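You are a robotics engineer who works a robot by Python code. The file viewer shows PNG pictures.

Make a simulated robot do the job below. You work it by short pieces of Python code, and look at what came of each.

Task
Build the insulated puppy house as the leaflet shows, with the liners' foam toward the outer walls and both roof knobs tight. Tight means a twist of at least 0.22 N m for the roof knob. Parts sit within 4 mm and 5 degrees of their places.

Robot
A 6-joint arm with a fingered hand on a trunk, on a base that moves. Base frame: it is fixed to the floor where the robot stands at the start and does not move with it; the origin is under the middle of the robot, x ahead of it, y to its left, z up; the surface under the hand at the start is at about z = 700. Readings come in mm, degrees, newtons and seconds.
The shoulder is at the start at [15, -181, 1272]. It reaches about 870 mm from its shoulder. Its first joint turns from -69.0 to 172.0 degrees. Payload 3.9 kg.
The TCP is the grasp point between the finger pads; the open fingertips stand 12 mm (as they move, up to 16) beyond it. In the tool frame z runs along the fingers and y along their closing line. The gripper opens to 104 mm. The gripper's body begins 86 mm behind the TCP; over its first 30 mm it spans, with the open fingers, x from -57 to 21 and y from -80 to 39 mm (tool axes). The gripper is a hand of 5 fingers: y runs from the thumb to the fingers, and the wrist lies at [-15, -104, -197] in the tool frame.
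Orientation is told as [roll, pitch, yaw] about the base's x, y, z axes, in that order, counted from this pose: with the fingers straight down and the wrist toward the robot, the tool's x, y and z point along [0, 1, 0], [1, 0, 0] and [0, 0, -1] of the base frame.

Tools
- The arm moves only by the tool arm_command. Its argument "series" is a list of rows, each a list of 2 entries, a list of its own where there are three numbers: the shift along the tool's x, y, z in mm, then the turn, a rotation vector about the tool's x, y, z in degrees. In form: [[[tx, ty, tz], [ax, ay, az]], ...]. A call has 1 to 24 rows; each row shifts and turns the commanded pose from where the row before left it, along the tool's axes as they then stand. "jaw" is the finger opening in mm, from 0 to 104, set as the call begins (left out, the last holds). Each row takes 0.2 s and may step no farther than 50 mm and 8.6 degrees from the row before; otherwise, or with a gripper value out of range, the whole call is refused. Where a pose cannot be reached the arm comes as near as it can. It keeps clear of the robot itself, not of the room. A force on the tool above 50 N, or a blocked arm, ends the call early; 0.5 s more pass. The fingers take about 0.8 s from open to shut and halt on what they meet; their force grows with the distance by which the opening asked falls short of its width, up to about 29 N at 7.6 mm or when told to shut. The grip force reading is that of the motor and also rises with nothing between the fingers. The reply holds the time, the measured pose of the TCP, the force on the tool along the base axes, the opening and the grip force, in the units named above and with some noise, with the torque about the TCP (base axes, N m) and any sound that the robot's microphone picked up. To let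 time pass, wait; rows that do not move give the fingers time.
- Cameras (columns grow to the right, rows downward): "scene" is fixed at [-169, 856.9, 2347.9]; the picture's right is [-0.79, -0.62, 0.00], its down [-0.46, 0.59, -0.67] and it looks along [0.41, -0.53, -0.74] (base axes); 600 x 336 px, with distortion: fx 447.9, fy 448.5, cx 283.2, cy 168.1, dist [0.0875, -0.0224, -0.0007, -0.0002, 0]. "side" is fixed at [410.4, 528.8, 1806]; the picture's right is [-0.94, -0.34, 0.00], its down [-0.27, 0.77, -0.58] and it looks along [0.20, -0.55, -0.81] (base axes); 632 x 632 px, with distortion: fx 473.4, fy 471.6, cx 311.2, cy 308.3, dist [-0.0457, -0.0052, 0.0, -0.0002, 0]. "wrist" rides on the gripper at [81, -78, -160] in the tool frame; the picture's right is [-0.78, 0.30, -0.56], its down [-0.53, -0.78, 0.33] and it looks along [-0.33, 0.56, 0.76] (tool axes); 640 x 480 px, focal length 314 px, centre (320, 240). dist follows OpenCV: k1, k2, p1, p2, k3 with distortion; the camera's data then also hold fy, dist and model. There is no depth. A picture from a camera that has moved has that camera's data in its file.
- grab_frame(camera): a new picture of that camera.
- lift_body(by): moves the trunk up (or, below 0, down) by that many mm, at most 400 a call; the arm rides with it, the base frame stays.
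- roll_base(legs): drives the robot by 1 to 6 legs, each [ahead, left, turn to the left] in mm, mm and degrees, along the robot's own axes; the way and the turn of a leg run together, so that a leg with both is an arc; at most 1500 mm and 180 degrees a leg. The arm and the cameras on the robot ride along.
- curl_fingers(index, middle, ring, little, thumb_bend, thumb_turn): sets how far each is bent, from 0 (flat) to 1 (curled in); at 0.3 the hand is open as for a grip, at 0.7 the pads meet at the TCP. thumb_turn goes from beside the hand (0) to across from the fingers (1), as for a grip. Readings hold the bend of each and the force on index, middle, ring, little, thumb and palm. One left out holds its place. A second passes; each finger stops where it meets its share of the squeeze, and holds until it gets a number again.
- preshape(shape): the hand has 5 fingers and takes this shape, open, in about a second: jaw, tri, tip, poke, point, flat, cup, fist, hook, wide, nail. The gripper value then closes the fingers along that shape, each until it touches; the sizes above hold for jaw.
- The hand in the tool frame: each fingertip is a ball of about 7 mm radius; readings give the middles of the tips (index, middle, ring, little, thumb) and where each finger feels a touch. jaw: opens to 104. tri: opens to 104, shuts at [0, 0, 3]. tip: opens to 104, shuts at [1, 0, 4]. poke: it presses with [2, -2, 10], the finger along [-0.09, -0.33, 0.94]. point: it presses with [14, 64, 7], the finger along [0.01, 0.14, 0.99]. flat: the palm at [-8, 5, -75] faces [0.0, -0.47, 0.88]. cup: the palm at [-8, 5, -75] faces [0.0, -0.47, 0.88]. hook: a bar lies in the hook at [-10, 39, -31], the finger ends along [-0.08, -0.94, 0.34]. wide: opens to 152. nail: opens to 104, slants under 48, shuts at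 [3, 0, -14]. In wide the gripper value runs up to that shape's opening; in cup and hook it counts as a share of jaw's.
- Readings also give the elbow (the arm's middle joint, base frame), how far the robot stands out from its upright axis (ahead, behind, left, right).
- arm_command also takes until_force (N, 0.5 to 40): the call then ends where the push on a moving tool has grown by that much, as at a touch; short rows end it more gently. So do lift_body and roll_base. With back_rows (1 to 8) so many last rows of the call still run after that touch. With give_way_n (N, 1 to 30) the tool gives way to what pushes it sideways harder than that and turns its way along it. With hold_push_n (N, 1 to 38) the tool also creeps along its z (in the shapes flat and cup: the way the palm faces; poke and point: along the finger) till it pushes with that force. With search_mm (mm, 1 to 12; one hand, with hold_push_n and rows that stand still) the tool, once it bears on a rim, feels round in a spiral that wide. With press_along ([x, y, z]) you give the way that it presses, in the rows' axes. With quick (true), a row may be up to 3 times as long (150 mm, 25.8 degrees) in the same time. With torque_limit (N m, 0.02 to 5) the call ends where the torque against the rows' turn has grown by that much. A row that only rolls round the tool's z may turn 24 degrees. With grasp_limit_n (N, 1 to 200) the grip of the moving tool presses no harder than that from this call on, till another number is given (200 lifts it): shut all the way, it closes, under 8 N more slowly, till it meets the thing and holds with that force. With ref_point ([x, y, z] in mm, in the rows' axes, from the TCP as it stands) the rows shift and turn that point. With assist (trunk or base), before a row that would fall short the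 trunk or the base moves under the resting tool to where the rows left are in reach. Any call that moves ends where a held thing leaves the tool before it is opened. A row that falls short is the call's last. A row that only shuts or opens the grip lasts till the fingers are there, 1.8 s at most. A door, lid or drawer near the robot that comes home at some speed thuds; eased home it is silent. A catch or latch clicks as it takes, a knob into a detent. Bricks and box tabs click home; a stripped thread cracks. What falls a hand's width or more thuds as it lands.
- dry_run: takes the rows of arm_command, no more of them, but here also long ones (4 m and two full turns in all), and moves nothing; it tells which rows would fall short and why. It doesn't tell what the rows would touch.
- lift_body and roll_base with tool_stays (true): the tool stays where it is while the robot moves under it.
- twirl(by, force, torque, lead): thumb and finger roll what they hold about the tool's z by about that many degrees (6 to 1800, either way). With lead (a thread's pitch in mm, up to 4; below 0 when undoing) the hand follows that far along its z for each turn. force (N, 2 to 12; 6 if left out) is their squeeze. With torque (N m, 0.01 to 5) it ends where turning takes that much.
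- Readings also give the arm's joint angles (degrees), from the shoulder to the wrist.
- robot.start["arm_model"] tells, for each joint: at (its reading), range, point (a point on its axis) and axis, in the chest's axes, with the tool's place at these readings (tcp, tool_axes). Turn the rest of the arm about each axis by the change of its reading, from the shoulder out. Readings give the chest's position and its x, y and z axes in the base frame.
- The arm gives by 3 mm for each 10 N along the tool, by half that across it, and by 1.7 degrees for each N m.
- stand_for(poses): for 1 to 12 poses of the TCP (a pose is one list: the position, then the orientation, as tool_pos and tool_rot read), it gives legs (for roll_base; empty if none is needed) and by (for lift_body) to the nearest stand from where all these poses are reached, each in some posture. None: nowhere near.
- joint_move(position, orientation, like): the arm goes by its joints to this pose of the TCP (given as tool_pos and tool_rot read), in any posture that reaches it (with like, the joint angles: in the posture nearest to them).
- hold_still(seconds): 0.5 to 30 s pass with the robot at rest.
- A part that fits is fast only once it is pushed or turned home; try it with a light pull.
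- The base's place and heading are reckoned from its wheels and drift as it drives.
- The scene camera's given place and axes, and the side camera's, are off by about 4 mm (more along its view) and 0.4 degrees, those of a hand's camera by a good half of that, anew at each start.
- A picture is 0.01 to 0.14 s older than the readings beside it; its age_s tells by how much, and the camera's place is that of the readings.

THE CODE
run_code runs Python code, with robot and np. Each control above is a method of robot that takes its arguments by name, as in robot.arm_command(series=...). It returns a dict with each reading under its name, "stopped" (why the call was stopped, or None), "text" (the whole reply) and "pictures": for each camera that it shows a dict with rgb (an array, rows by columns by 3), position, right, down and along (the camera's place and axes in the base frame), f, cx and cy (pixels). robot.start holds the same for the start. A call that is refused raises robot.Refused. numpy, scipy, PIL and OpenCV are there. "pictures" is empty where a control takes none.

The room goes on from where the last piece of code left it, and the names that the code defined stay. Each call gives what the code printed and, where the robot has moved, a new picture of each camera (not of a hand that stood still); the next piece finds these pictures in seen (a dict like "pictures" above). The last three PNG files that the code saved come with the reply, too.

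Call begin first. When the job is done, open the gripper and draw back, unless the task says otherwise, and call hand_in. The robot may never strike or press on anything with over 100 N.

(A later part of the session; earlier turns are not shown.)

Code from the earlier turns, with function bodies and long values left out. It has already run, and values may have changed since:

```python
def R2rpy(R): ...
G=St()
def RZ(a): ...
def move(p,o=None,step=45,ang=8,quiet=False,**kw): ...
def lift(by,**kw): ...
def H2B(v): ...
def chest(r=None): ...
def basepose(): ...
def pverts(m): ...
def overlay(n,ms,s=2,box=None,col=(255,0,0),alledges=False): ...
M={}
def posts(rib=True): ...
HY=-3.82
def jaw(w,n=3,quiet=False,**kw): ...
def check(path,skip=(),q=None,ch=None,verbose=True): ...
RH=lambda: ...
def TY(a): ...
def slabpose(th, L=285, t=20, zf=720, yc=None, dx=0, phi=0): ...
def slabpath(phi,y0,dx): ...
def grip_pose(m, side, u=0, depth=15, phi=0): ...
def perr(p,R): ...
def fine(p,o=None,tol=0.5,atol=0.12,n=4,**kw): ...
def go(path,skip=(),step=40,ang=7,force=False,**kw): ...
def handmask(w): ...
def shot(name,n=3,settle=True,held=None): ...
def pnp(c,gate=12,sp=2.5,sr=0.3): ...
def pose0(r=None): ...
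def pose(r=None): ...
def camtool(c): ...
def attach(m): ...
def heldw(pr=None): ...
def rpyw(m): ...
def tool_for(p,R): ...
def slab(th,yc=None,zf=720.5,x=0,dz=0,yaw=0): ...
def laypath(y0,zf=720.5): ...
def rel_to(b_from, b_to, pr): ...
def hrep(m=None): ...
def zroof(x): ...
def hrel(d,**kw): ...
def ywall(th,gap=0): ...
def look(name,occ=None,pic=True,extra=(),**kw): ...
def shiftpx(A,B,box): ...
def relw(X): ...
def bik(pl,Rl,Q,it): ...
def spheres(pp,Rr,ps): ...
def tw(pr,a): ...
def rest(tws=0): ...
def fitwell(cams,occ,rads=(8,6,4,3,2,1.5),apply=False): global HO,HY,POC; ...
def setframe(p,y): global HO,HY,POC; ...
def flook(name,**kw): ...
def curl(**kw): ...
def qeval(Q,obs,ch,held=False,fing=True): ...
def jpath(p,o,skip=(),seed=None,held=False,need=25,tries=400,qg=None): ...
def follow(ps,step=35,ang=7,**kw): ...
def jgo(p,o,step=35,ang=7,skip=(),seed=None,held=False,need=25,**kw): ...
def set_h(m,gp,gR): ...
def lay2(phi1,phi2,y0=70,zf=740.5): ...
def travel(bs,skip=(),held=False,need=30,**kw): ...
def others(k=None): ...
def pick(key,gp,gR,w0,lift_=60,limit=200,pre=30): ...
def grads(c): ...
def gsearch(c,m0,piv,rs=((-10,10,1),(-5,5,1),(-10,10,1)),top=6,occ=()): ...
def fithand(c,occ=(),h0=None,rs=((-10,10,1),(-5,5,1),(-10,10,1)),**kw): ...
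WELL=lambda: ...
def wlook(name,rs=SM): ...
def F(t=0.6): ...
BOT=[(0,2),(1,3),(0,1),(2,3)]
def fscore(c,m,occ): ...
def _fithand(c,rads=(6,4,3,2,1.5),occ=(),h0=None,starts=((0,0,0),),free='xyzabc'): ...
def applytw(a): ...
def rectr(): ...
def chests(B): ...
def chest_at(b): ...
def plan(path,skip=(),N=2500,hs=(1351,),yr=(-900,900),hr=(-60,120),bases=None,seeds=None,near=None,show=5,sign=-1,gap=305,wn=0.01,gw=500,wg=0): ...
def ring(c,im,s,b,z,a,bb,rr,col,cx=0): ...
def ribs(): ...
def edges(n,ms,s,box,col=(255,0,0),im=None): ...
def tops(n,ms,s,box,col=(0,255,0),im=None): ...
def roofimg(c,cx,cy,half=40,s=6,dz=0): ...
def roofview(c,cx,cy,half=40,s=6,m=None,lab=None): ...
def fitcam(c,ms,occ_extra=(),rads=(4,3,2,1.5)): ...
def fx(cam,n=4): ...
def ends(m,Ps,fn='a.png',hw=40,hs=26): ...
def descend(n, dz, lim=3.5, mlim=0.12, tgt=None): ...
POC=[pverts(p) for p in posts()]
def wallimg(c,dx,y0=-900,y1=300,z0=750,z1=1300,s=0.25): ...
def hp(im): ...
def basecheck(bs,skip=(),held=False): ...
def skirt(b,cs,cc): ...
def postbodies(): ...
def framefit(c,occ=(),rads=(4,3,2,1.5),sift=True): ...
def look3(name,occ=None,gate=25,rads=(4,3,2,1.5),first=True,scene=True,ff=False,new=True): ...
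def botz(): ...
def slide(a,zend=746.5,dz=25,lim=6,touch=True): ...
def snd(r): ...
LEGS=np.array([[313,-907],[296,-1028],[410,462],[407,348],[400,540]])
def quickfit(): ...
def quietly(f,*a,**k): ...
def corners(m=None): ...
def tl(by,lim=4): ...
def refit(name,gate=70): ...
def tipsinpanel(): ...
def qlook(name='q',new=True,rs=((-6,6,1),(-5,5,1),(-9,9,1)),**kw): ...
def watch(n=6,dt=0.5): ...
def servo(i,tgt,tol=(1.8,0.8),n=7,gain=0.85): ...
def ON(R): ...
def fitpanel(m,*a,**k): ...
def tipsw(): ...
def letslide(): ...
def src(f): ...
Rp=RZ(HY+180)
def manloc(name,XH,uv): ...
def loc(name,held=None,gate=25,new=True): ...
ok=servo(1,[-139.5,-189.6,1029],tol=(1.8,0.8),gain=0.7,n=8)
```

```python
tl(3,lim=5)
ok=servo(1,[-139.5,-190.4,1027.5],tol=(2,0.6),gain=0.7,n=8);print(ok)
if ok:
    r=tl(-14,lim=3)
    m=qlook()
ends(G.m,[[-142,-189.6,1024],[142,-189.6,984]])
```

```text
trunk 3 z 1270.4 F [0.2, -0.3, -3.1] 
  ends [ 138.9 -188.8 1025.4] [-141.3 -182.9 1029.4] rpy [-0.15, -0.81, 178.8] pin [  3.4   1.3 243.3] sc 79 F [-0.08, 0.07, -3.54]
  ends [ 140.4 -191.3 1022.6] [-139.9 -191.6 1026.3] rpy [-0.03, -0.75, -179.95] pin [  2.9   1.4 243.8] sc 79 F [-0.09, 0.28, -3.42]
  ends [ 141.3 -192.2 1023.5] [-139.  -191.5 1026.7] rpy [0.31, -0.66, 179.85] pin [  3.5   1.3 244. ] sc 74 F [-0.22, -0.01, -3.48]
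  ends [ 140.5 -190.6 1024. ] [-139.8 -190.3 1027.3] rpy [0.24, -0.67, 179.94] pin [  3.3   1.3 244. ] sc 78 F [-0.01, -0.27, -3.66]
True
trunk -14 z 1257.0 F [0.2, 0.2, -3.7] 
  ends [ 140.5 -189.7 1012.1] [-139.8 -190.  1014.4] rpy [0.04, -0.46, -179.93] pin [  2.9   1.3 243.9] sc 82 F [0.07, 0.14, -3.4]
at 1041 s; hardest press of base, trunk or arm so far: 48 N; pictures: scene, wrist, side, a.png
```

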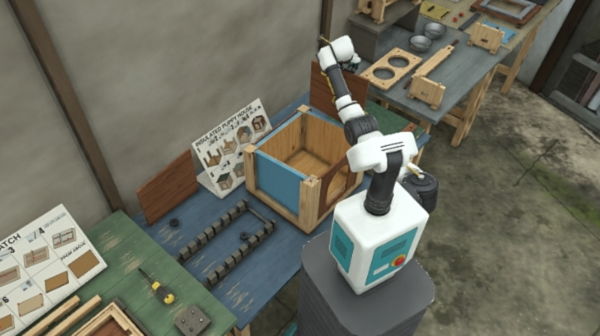

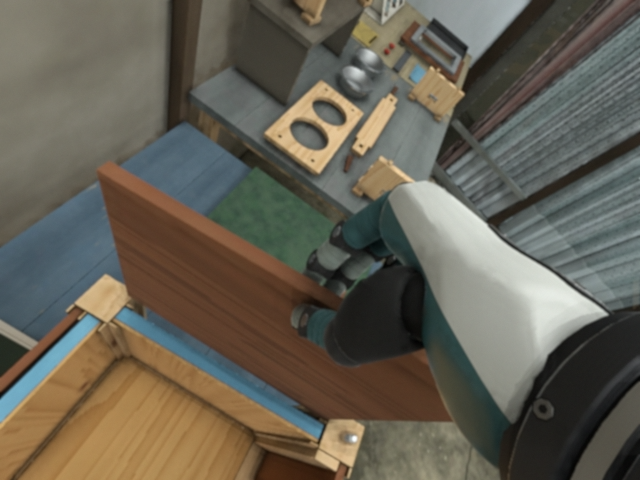

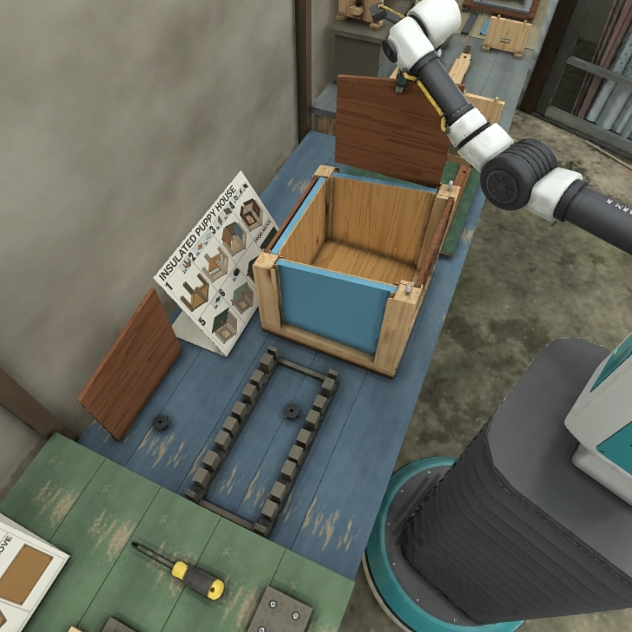

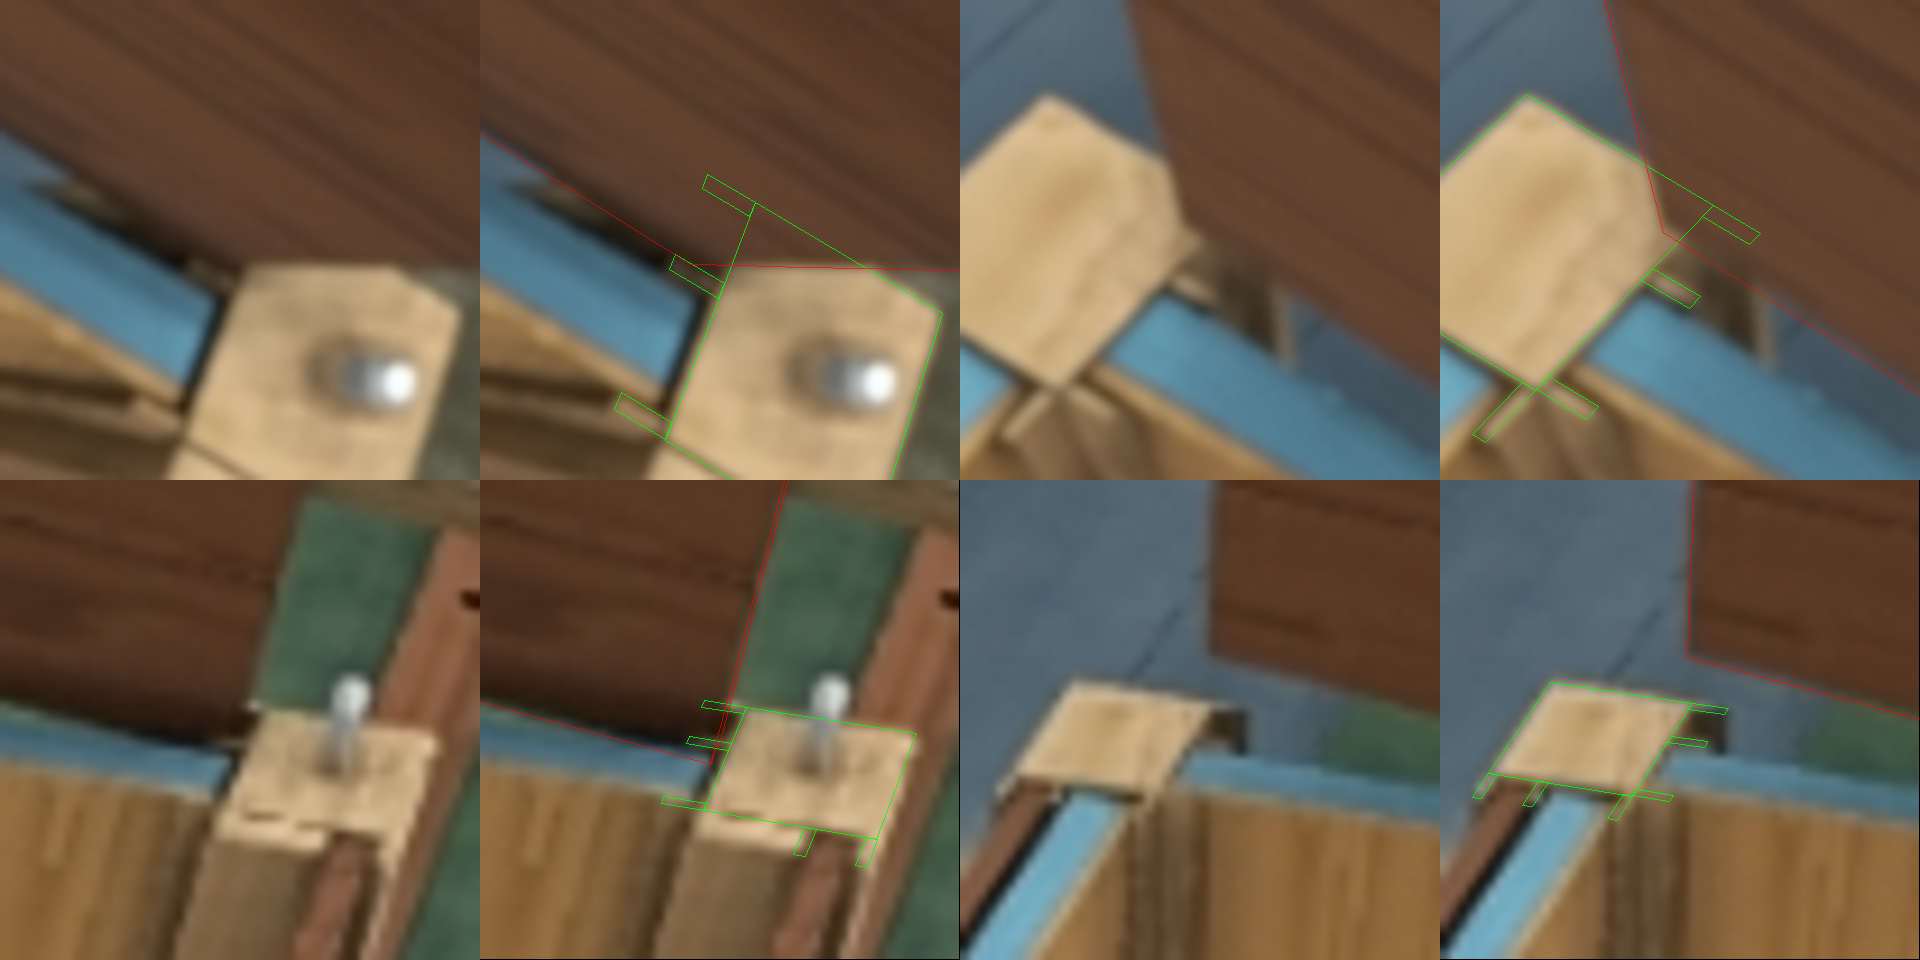

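```python
r=tl(-23,lim=3)
ok=servo(0,[140.3,-190.1,989],tol=(1.8,0.7),gain=0.6,n=7);print(ok)
if ok:
    r=tl(-18,lim=3)
    m=qlook()
ends(G.m,[[-142,-189.6,1024],[142,-189.6,984]])
```

```text
trunk -23 z 1234.1 F [0.5, -1.0, -3.2] 
  ends [ 141.4 -189.2  989. ] [-138.9 -190.   991.1] rpy [0.04, -0.43, -179.83] pin [  2.7   1.3 243.9] sc 74 F [0.05, 0.03, -3.51]
  ends [ 140.4 -190.5  988.7] [-139.9 -189.9  990.7] rpy [0.03, -0.4, 179.87] pin [  3.    1.3 244.1] sc 76 F [-0.05, -0.29, -3.52]
True
trunk -18 z 1217.8 F [0.2, -0.4, -4.0] 
  ends [ 140.6 -190.1  971.3] [-139.7 -190.2  972.9] rpy [-0.01, -0.33, -179.97] pin [  2.7   1.3 244.2] sc 69 F [0.22, -0.15, -3.37]
at 1049 s; hardest press of base, trunk or arm so far: 48 N; pictures: scene, wrist, side, a.png
```

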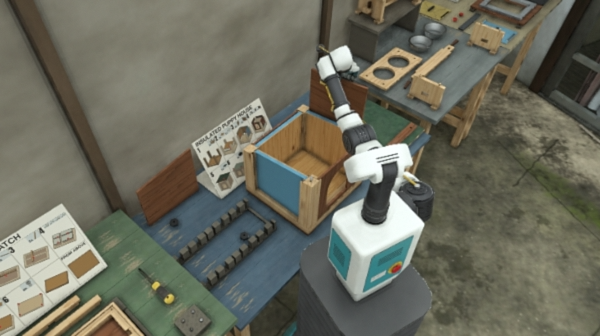

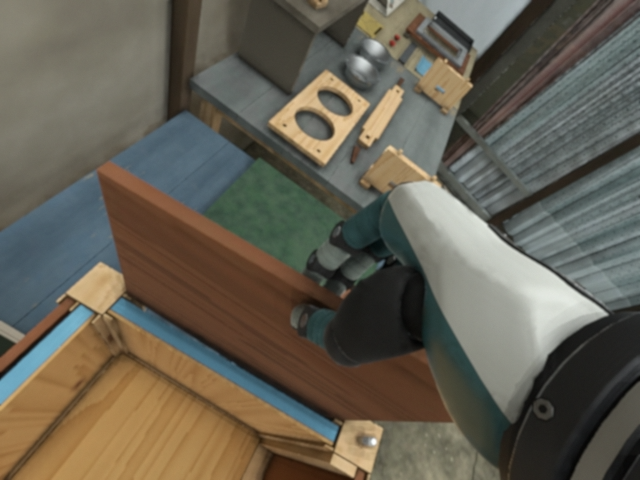

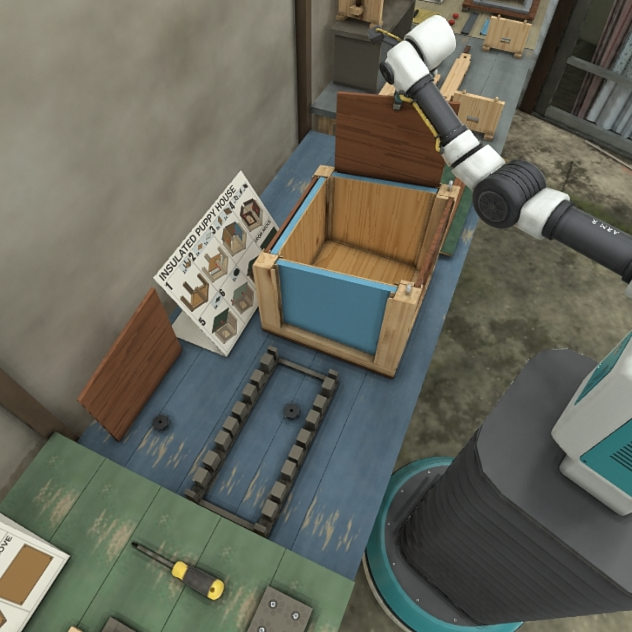

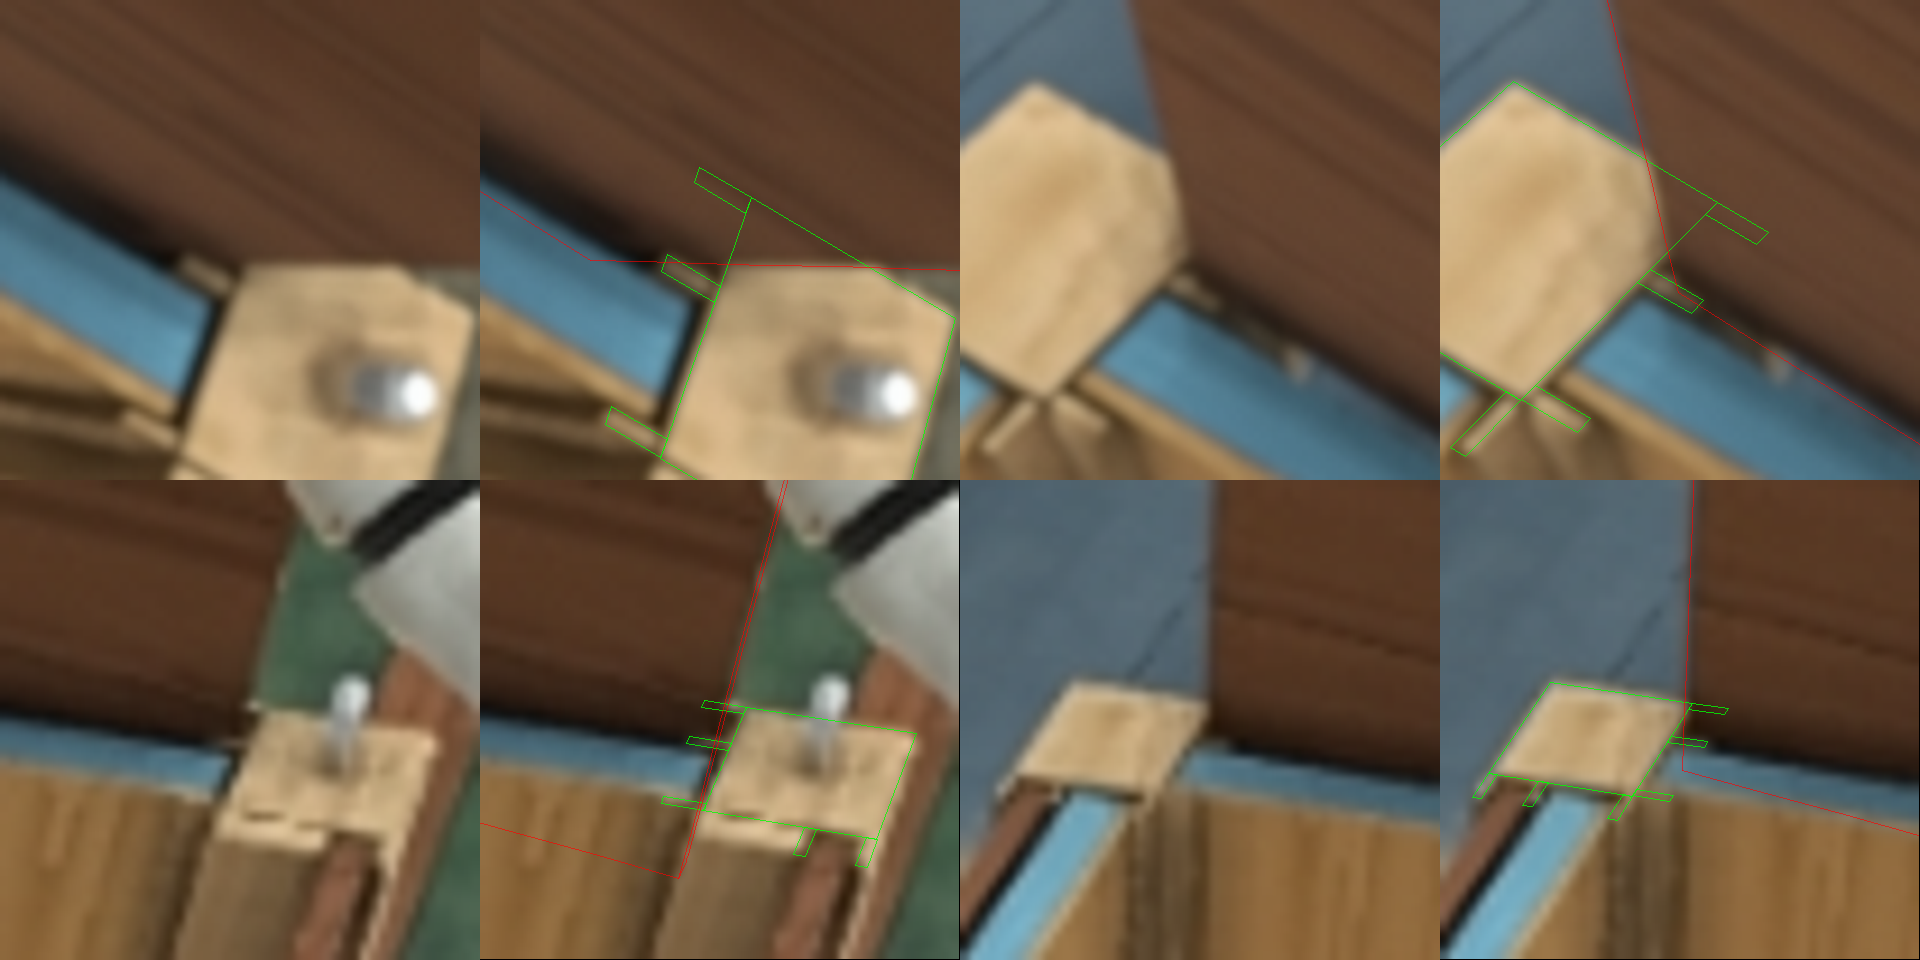

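```python
p,R=pose();T=tipsw();print(chest()[0],botz())
for dz in (60,120,195):
    print(check([(p-[0,0,dz],R)]))
c=chest()
print(check([(p,R),(p-[0,0,195],R)],ch=(c[0]+[0,0,60],c[1])))
```

```text
tips H [[7.8, -199.0, 1213.0], [-9.8, -200.4, 1211.2], [-27.5, -199.8, 1210.9], [-43.6, -203.0, 1221.1], [-2.0, -180.5, 1212.8]]
[  50.1  155.7 1298.2] 972.0808401555362
    [ 564.  -472.5 1156.3] q [ 70.   7.   0.  49. -24. -88.  55.] ok True marg 26 det 1.32 clr 130 ('post1', 2)
True
    [ 564.  -472.5 1096.3] q [ 63.   7.   0.  50. -24. -83.  57.] ok True marg 26 det 1.32 clr 108 ('post1', 2)
True
    [ 564.  -472.5 1021.3] q [ 58.   7.   0.  46. -24. -75.  62.] ok True marg 27 det 1.26 clr 48 ('l3F', 17)
True
    [ 564.  -472.5 1216.3] q [ 70.   7.   0.  49. -24. -88.  55.] ok True marg 26 det 1.32 clr 179 ('post1', 2)
    [ 564.  -472.5 1021.3] q [ 55.   7.   0.  39. -26. -67.  66.] ok True marg 30 det 1.06 clr 48 ('l3F', 17)
True
at 1049 s; hardest press of base, trunk or arm so far: 48 N; pictures: none, as the robot has not moved
```

```python
a=tool_for(H2B([0,-189.9,botz()]),Rp)
move(a[0],a[1],step=2,ang=0.4,until_force=4,quiet=True)
ok=slide(a,zend=776,touch=False);print(ok)
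T=tipsw()
```

```text
bot [ 142.8 -189.5  946.2] [-137.5 -190.2  944.6] F [-0.2  0.1 -3.6] M [-0.03, 0.01, -0.03] 
bot [ 140.1 -191.8  920.9] [-140.2 -192.5  919.9] F [-0.1  0.3 -3.4] M [0.01, -0.02, 0.04] 
bot [ 140.8 -190.6  896.1] [-139.5 -189.8  896.6] F [ 0.4 -0.2 -3.5] M [0.01, -0.02, 0.02] 
bot [ 139.1 -190.8  870.8] [-141.2 -189.4  871.4] F [ 0.2  0.3 -3.2] M [-0.01, 0.04, 0.01] 
bot [ 138.7 -187.6  845.3] [-141.6 -189.2  846.5] F [ 0.4 -0.2 -3.6] M [-0.03, -0.01, 0.0] 
bot [ 142.4 -190.4  822.4] [-137.9 -189.2  820.5] F [-0.3 -0.6 -3.8] M [-0.03, -0.05, 0.04] 
bot [ 141.5 -186.3  797.5] [-138.8 -187.9  797.3] F [-0.8 -2.  -2.5] M [0.0, -0.08, 0.03] 
bot [ 138.5 -191.1  775.3] [-141.8 -190.8  775.7] F [ 0.4  1.8 -3. ] M [-0.02, -0.01, -0.01] 
True
tips H [[3.3, -200.2, 1017.4], [-13.2, -200.6, 1014.0], [-29.5, -201.8, 1014.8], [-46.5, -202.2, 1023.8], [-4.9, -180.3, 1016.4]]
at 1066 s; hardest press of base, trunk or arm so far: 48 N; pictures: scene, wrist, side
```

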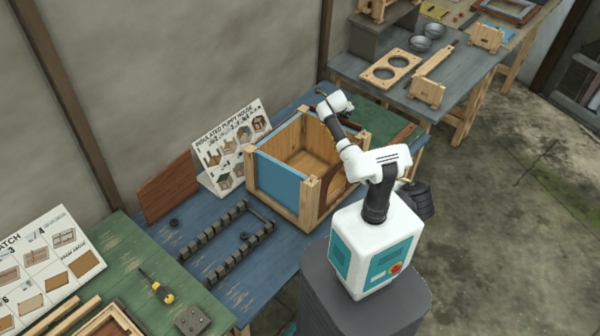

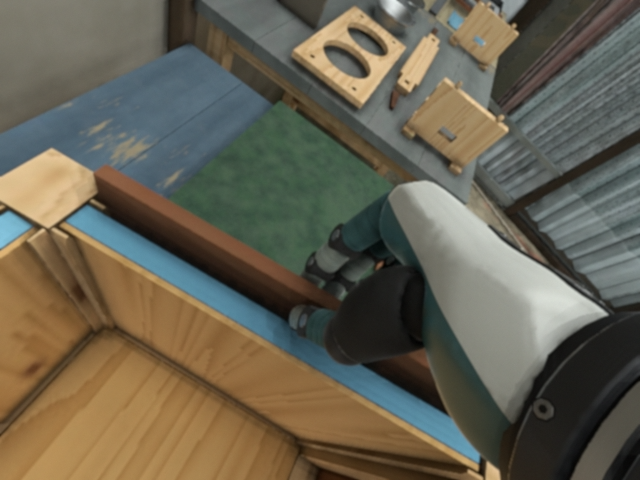

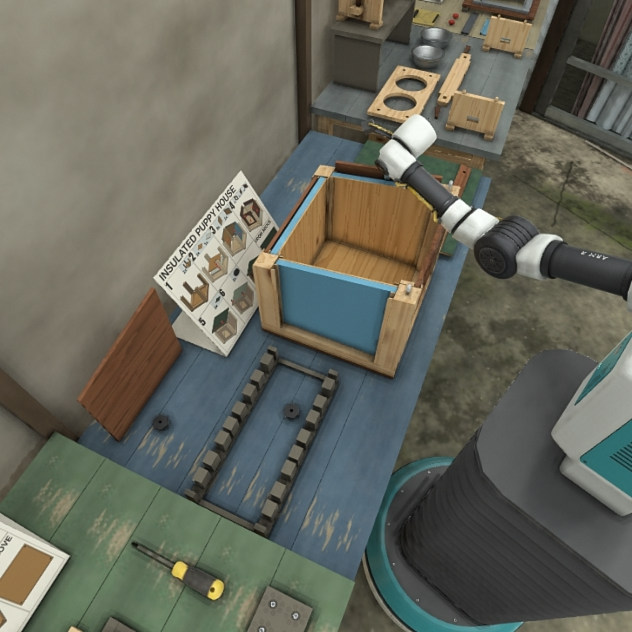

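```python
p,R=pose();move(p-[0,0,3],R,step=2,until_force=4,quiet=True)
hR=dict(G.h);mR=heldw()
letslide()
p,R=pose();G.h0=G.h
move(p+[0,0,40],R,step=10,quiet=True);move(p+[0,0,150],R,step=30)
c=loc('s3');framefit(c,[])
m0={'p':H2B([0,-189.8,746.5]),'R':RZ(HY+180),'d':hR['d'].copy()}
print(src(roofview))
m=fitpanel(m0,[c,fx('side',2),fx('scene',2)],occ=POC+[pverts(M['linF']),pverts(M['l2F']),pverts(M['l3F'])],free='xyzabc',rads=(3,2,1.5),skip=BOT,verbose=False);hrep(m)
overlay('s3',[m0]+posts(False),1.6).save('a.png')
```

```text
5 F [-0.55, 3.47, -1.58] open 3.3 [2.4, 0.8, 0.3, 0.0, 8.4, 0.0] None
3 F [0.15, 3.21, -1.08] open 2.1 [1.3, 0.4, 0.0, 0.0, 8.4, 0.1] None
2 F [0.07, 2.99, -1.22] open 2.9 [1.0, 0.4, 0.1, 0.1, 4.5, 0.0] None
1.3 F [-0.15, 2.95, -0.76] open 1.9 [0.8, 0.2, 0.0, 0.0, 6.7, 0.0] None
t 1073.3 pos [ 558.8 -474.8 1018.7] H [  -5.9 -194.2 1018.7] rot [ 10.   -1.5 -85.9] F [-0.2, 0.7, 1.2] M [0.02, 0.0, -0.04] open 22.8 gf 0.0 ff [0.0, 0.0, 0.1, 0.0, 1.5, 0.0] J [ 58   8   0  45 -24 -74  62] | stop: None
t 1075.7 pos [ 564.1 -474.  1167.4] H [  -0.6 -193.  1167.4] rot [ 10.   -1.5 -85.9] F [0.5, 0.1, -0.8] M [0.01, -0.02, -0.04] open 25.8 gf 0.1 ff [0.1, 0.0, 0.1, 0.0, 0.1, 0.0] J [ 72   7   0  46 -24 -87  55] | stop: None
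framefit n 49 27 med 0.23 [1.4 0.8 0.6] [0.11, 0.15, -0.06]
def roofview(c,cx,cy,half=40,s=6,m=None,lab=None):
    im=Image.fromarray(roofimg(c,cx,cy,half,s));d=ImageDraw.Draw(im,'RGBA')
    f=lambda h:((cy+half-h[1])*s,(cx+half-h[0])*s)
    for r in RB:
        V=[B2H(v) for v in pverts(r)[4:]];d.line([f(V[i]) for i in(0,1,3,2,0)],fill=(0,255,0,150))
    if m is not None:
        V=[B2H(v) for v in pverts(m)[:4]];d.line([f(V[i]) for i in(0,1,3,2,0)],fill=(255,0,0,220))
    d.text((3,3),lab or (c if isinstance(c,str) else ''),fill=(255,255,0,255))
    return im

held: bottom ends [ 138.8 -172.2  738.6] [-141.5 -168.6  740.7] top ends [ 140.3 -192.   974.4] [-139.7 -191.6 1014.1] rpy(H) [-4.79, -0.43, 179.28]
at 1076 s; hardest press of base, trunk or arm so far: 48 N; pictures: scene, wrist, side, a.png
```

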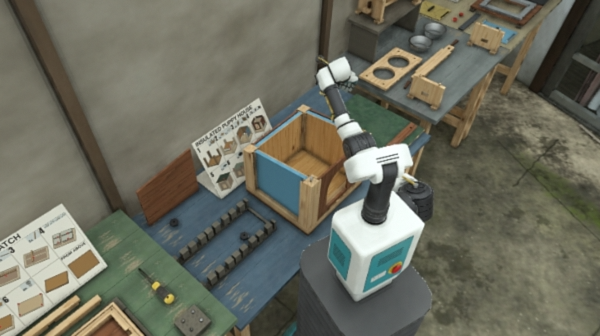

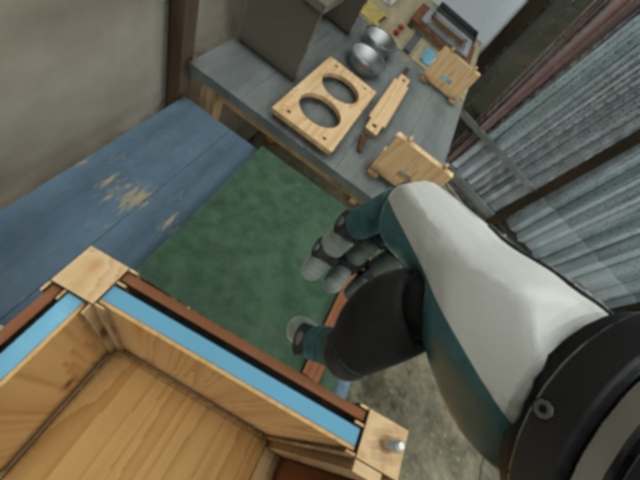

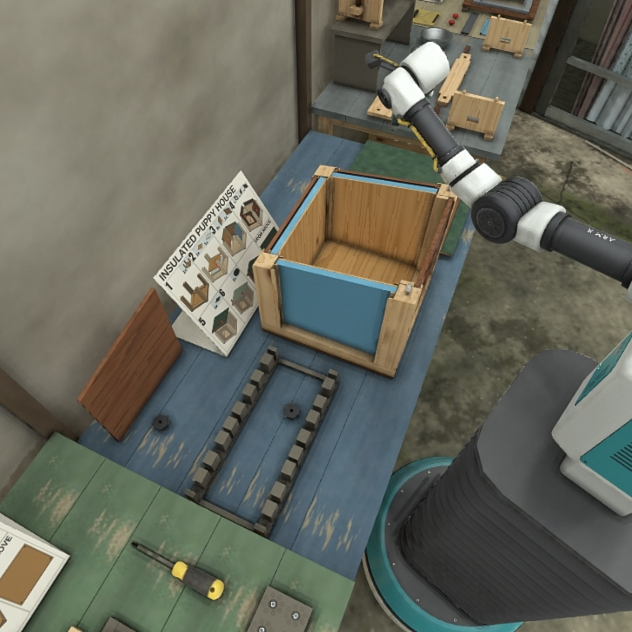

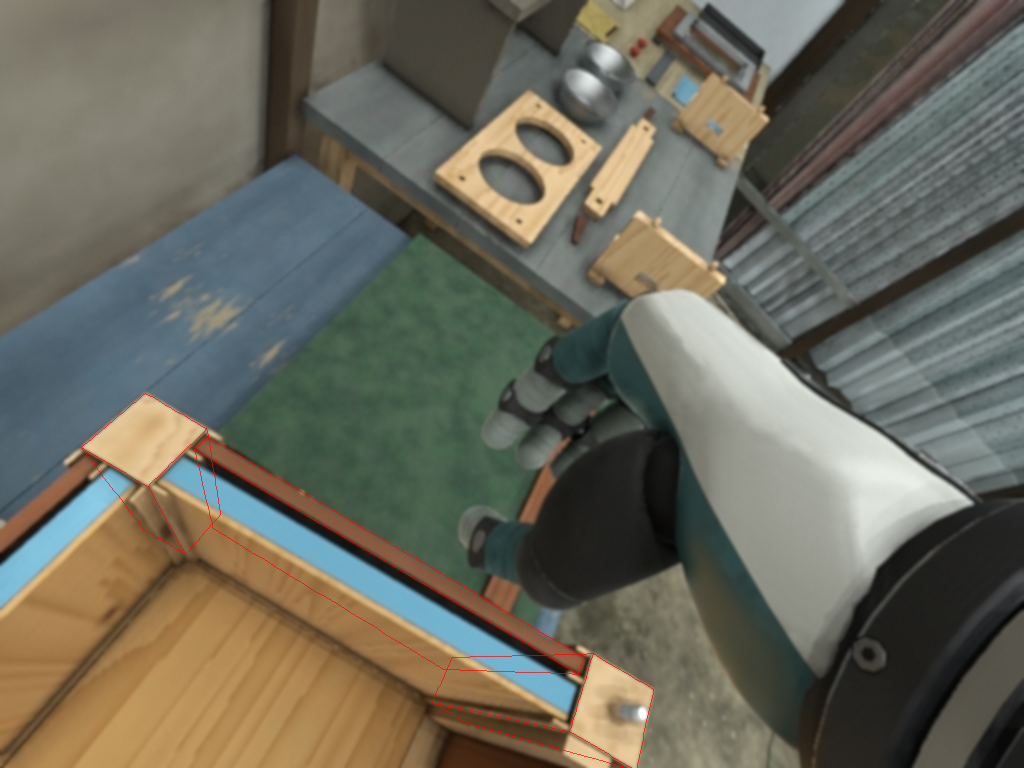

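```python
m=fitpanel(m0,[c,fx('side',2),fx('scene',2)],occ=POC+[pverts(M['linF']),pverts(M['l2F']),pverts(M['l3F'])],free='xyzb',rads=(2,1.5),skip=BOT,verbose=False);hrep(m)
M['bRF']=m0;G.nosift=False
b=M['bL'];print(b)
sd=1 if b['R'][0,1]>0 else -1
print('side',sd)
gp,gR=grip_pose(b,sd,-4,14,3);print(gp,R2rpy(gR))
gR2=RZ(9)@gR
path=[(gp+[0,0,70],gR2),(gp,gR2),(gp+[0,0,70],gR2)]
out=plan(path,skip=('bL',),N=6000,hs=(1150,1200,1250,1300,1351),yr=(-200,500),hr=(0,100),gap=240,gw=120,show=6)
print(LEGS)
```

```text
held: bottom ends [ 140.2 -189.4  748.1] [-140.1 -189.4  749. ] top ends [ 141.  -189.4  984.7] [-139.2 -189.4 1023.4] rpy(H) [0.0, -0.19, 180.0]
{'p': array([975.4, 177.3, 700. ]), 'R': array([[ 0.1, -1. ,  0. ],
       [ 1. ,  0.1, -0. ],
       [-0. ,  0. ,  1. ]]), 'd': array([281.8,   9.2, 275.9, 236.1])}
side -1
[976.7 173.2 942.5] [ 3.   0.4 -4.6]
 base [ 103.  180.   47. 1200.] gap 241 marg 38 det 0.72 clr 72 q0 [ 68.  39.   0.  45.  11. -77.  15.] q1 [ 68.  39.   0.  45.  11. -77.  15.]
 base [ 100.  143.   47. 1150.] gap 241 marg 34 det 0.79 clr 72 q0 [ 80.  35.   0.  41.   4. -81.  14.] q1 [ 80.  35.   0.  41.   4. -81.  14.]
 base [ 111.  285.   40. 1200.] gap 241 marg 38 det 0.69 clr 72 q0 [ 69.  39.   0.  44.  16. -77.   7.] q1 [ 69.  39.   0.  44.  16. -77.   7.]
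 base [  96.  145.   52. 1200.] gap 246 marg 39 det 0.67 clr 72 q0 [ 68.  41.   0.  44.  10. -76.  17.] q1 [ 68.  41.   0.  44.  10. -76.  17.]
 base [  97.  139.   47. 1150.] gap 244 marg 36 det 0.73 clr 72 q0 [ 81.  34.   0.  38.   3. -79.  14.] q1 [ 81.  34.   0.  38.   3. -79.  14.]
 base [ 105.  186.   53. 1250.] gap 240 marg 41 det 0.63 clr 72 q0 [ 51.  48.   0.  53.  21. -74.  21.] q1 [ 51.  48.   0.  53.  21. -74.  21.]
[[  313  -907]
 [  296 -1028]
 [  410   462]
 [  407   348]
 [  400   540]]
at 1076 s; hardest press of base, trunk or arm so far: 48 N; pictures: none, as the robot has not moved
```

```python
hsave=G.h
set_h(b,gp,gR)
RpL=RZ(HY)
pathL=[tool_for(H2B([0,189.6,z]),RpL) for z in (1090,1000,900,775)]
print(pathL[0][0],R2rpy(pathL[0][1]))
out=plan(pathL,skip=('bL',),N=4000,yr=(0,900),hr=(-70,60),gap=245,gw=300,show=6)
print(basecheck([(40,170,-23),(40,170,47),(95,175,47)]))
```

```text
[ 588.   -92.1 1332.5] [  3.    0.  -94.1]
 base [ 128.  615.   -3. 1351.] gap 248 marg 20 det 0.67 clr 30 q0 [ 91.  35.   0.  28. -29. -93.  49.] q1 [ 47.  36.   0.  41.  -9. -76.  69.]
 base [  98.  559.  -10. 1351.] gap 274 marg 20 det 0.63 clr 30 q0 [ 94.  21.   0.  22. -33. -93.  56.] q1 [ 56.  21.   0.  34. -22. -75.  72.]
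 base [ 111.  529.  -18. 1351.] gap 259 marg 18 det 0.74 clr 30 q0 [ 92.  10.   0.  24. -33. -95.  58.] q1 [ 58.  10.   0.  34. -29. -76.  72.]
 base [  98.  587.   -0. 1351.] gap 277 marg 18 det 0.74 clr 30 q0 [ 90.  35.   0.  30. -30. -96.  51.] q1 [ 46.  36.   0.  43. -10. -78.  72.]
 base [ 117.  594.   -3. 1351.] gap 257 marg 17 det 0.81 clr 30 q0 [ 89.  32.   0.  32. -29. -96.  50.] q1 [ 47.  34.   0.  44. -11. -78.  70.]
 base [  77.  501.  -14. 1351.] gap 290 marg 18 det 0.67 clr 30 q0 [ 93.  10.   0.  22. -34. -96.  61.] q1 [ 58.  10.   0.  32. -29. -77.  76.]
basecheck (92, array([ 40., 170.,  -1.])) body 37
92
at 1076 s; hardest press of base, trunk or arm so far: 48 N; pictures: none, as the robot has not moved
```

```python
G.h=hsave
p,R=pose();move(p+[0,0,100],R,quiet=True)
travel([(40,170,-23),(40,170,47),(92,175,47)])
print(chest())
r=lift(-90)
hp=gp+[0,0,90]
print(check([(pose()[0]*[1,1,0]+[0,0,1150],pose()[1]),(hp+[0,0,100],gR2),(hp,gR2)],skip=()))
```

```text
basecheck (169, array([ 40., 170.,  -1.])) body 39
t 1078.9 pos [ 524.1 -450.2 1272.4] H [ -42.3 -172.1 1272.4] rot [ 10.1  -1.6 -86. ] F [-0.2, -0.1, -0.9] M [0.02, 0.01, 0.0] open 25.8 gf 0.1 ff [0.1, 0.0, 0.0, 0.0, 0.0, 0.1] J [ 86   7   0  37 -26 -91  52] | stop: None
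base [ 38.5 170.3 -22.9]
t 1082.8 pos [ 788.   433.9 1271.1] H [ 158.   728.5 1271.1] rot [ 10.1  -1.5 -14.4] F [0.5, -0.1, 0.2] M [0.02, -0.01, -0.02] open 25.8 gf 0.0 ff [0.0, 0.0, 0.0, 0.1, 0.0, 0.0] J [ 86   7   0  37 -26 -91  52] | stop: None
base [ 44.5 171.7  48.9]
t 1084.9 pos [ 843.8  415.2 1272.2] H [ 215.1  713.8 1272.2] rot [ 10.2  -1.6 -16.1] F [0.8, -0.1, -1.2] M [-0.01, 0.01, -0.04] open 25.8 gf 0.0 ff [0.0, 0.0, 0.0, 0.0, 0.0, 0.0] J [ 86   7   0  37 -26 -91  52] | stop: None
base [ 92.8 172.8  46.9]
(array([  76.5,  157.8, 1299.3]), array([[ 0.7, -0.7,  0. ],
       [ 0.7,  0.7,  0. ],
       [-0. ,  0. ,  1. ]]))
t 1086.6 pos [ 842.4  415.3 1184.5] H [ 213.6  713.8 1184.5] rot [ 10.2  -1.6 -16.2] F [-0.4, -0.2, -0.1] M [0.01, -0.01, -0.01] open 25.8 gf 0.1 ff [0.0, 0.1, 0.0, 0.0, 0.0, 0.1] J [ 86   8   0  44 -25 -95  50] | stop: None
chest [30.5, 300.7, 1209.1] [[0.3918, 0.9182, -0.0578], [-0.9197, 0.3926, 0.0024], [0.0249, 0.0522, 0.9983]] [-312.0, 146.0]
    [ 842.4  415.3 1150. ] q [ 80.   7.   0.  50. -25. -95.  50.] ok True marg 20 det 1.39 clr 190 ('wp1', 17)
    [ 976.7  173.2 1132.5] q [101.  34.   0.  10.  -7. -69.   8.] ok False marg 8 det 0.00 clr 75 ('wall', 17)
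    [ 976.7  173.2 1032.5] q [158.  39.   0.  17. -34. -48.   4.] ok False marg 0 det 0.03 clr 69 ('wall', 17)
False
at 1087 s; hardest press of base, trunk or arm so far: 48 N; pictures: scene, wrist, side
```

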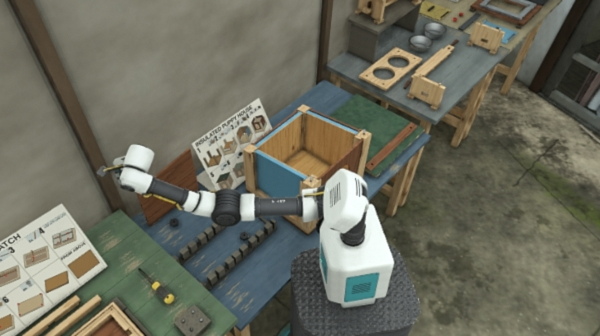

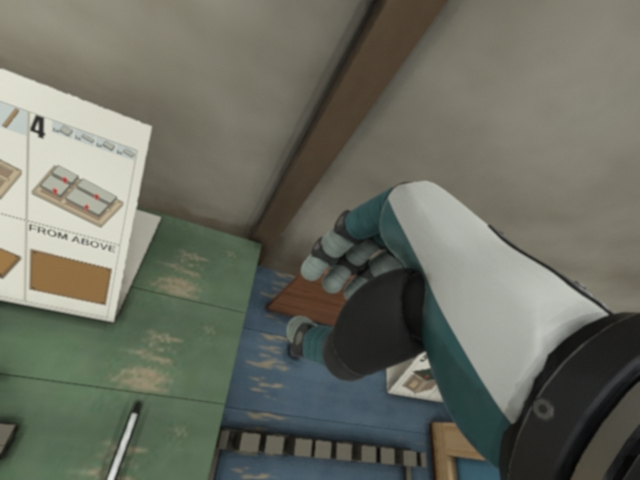

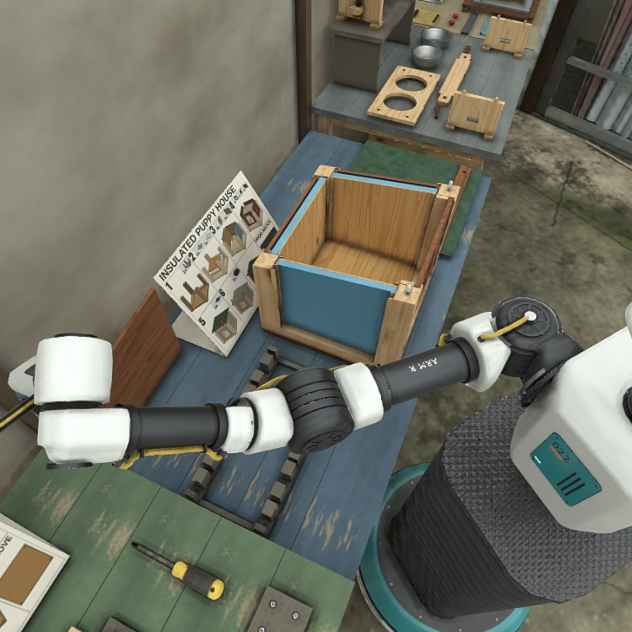

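```python
c=loc('u0',gate=70);print(basepose(),chest())
for dz in (0,-30,-60):
    ch=chest_at(np.r_[basepose(),chest()[0][2]+dz]);print(dz,ch[0])
    print(check([(np.array([850,200,1090]),gR2),(gp+[0,0,70],gR2),(gp,gR2)],skip=('bL',),ch=ch))
```

```text
reloc n 43 inl 38 med 0.58 shift at cam [ 1.4 -4.2] yaw -0.28
D [-48.0, -107.49, -20.17] base [ 92.7 171.8  46.6]
pnp n 40 med 0.41 dp [ 1.  -2.3  2.2] dr [0.22, 0.14, 0.05]
tool corr [ 0.8 -0.6  0.6] [0.22, 0.28, 0.14]
[ 92.7 171.8  46.6] (array([  84.7,  164.5, 1209.1]), array([[ 0.7, -0.7,  0. ],
       [ 0.7,  0.7,  0. ],
       [-0.1,  0. ,  1. ]]))
0 [  87.1  157.1 1209.1]
    [ 850.  200. 1090.] q [  54.   38.    0.   87.   15. -106.   29.] ok True marg 9 det 0.86 clr 106 ('post1', 1)
    [ 976.7  173.2 1012.5] q [ 74.  35.   0.  33.   7. -70.  13.] ok True marg 15 det 0.56 clr 72 ('wall', 17)
    [976.7 173.2 942.5] q [ 68.  35.   0.  30.   9. -62.  14.] ok True marg 28 det 0.45 clr 72 ('wall', 17)
True
-30 [  89.6  159.8 1179.1]
    [ 850.  200. 1090.] q [  60.   38.    0.   86.   14. -109.   26.] ok True marg 6 det 0.86 clr 109 ('post1', 1)
    [ 976.7  173.2 1012.5] q [ 78.  36.   0.  35.   6. -74.  12.] ok True marg 12 det 0.61 clr 72 ('wall', 17)
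    [976.7 173.2 942.5] q [ 70.  36.   0.  36.   9. -68.  14.] ok True marg 34 det 0.60 clr 72 ('wall', 17)
True
-60 [  95.4  165.9 1149.1]
    [ 850.  200. 1090.] q [  67.   37.    0.   85.   12. -113.   24.] ok True marg 2 det 0.85 clr 108 ('post1', 0)
    [ 976.7  173.2 1012.5] q [ 82.  36.   0.  38.   5. -79.  11.] ok True marg 8 det 0.69 clr 72 ('wall', 17)
    [976.7 173.2 942.5] q [ 71.  37.   0.  42.  10. -74.  14.] ok True marg 38 det 0.72 clr 72 ('wall', 17)
True
at 1087 s; hardest press of base, trunk or arm so far: 48 N; pictures: scene, wrist, side
```

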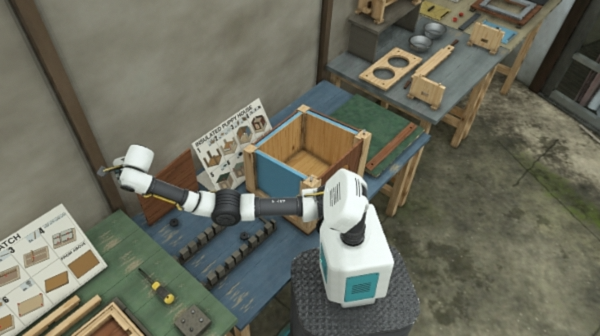

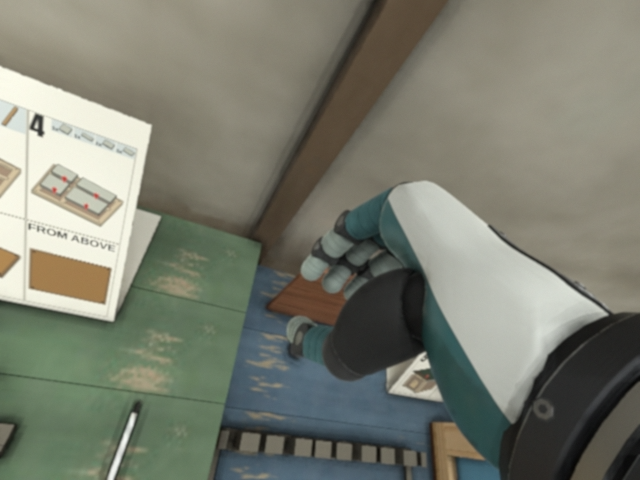

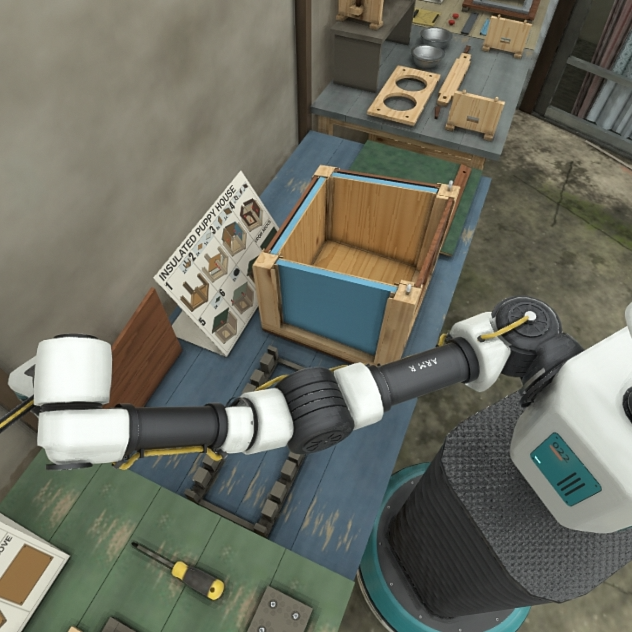

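```python
r=lift(-35)
go([(np.array([900,230,1080]),gR2),(gp+[0,0,75],gR2)],step=25,ang=4)
jaw(28,2,quiet=True)
c=loc('u1',gate=30)
mm=fitpanel(M['bL'],[c,fx('side',2),fx('scene',2)],occ=POC,free='xyc',rads=(4,3,2,1.5),verbose=True)
print(mm, M['bL']['p'])
overlay('u1',[mm],1.6).save('a.png')
```

```text
t 1088.3 pos [ 843.3  410.7 1148. ] H [ 214.9  709.3 1148. ] rot [ 10.3  -1.3 -16.3] F [-0.1, -1.0, -1.3] M [-0.01, 0.0, 0.02] open 25.8 gf 0.1 ff [0.0, 0.1, 0.0, 0.0, 0.0, 0.1] J [ 86   8   0  48 -25 -97  49] | stop: None
chest [34.3, 309.1, 1171.7] [[0.3909, 0.9162, -0.0883], [-0.9197, 0.3926, 0.0024], [0.0369, 0.0803, 0.9961]] [-277.0, 181.0]
    [ 900.  230. 1080.] q [ 70.  33.   0.  67.   6. -99.  20.] ok True marg 15 det 1.09 clr 137 ('post1', 0)
    [ 976.7  173.2 1017.5] q [ 79.  37.   0.  36.   6. -76.  11.] ok True marg 21 det 0.64 clr 72 ('wall', 17)
t 1092.9 pos [ 976.6  176.3 1018.8] H [ 364.5  485.  1018.8] rot [2.7 0.3 4.6] F [0.5, -0.5, -0.8] M [-0.02, 0.0, -0.01] open 25.8 gf 0.0 ff [0.1, 0.0, 0.0, 0.1, 0.1, 0.0] J [ 80  36   0  33   5 -74  11] | stop: None
reloc n 18 inl 12 med 1.18 shift at cam [0.6 0.2] yaw -0.18
D [-48.46, -104.32, -20.35] base [ 93.1 174.5  46.5]
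pnp n 18 med 1.05 dp [ 0.2 -0.7  1.7] dr [0.25, -0.04, -0.08]
tool corr [1.1 0.2 0.7] [0.43, -0.01, -0.12]
fit n 681 med 0.40 p [976.3 176.6 700. ] rpy [0.38, 0.01, 85.55] d [281.8   9.2 275.9 236.1] sd {'x': 0.1, 'y': 0.1, 'c': 0.2}
{'p': array([976.3, 176.6, 700. ]), 'R': array([[ 0.1, -1. ,  0. ],
       [ 1. ,  0.1, -0. ],
       [-0. ,  0. ,  1. ]]), 'd': array([281.8,   9.2, 275.9, 236.1])} [975.4 177.3 700. ]
at 1094 s; hardest press of base, trunk or arm so far: 48 N; pictures: scene, wrist, side, a.png
```

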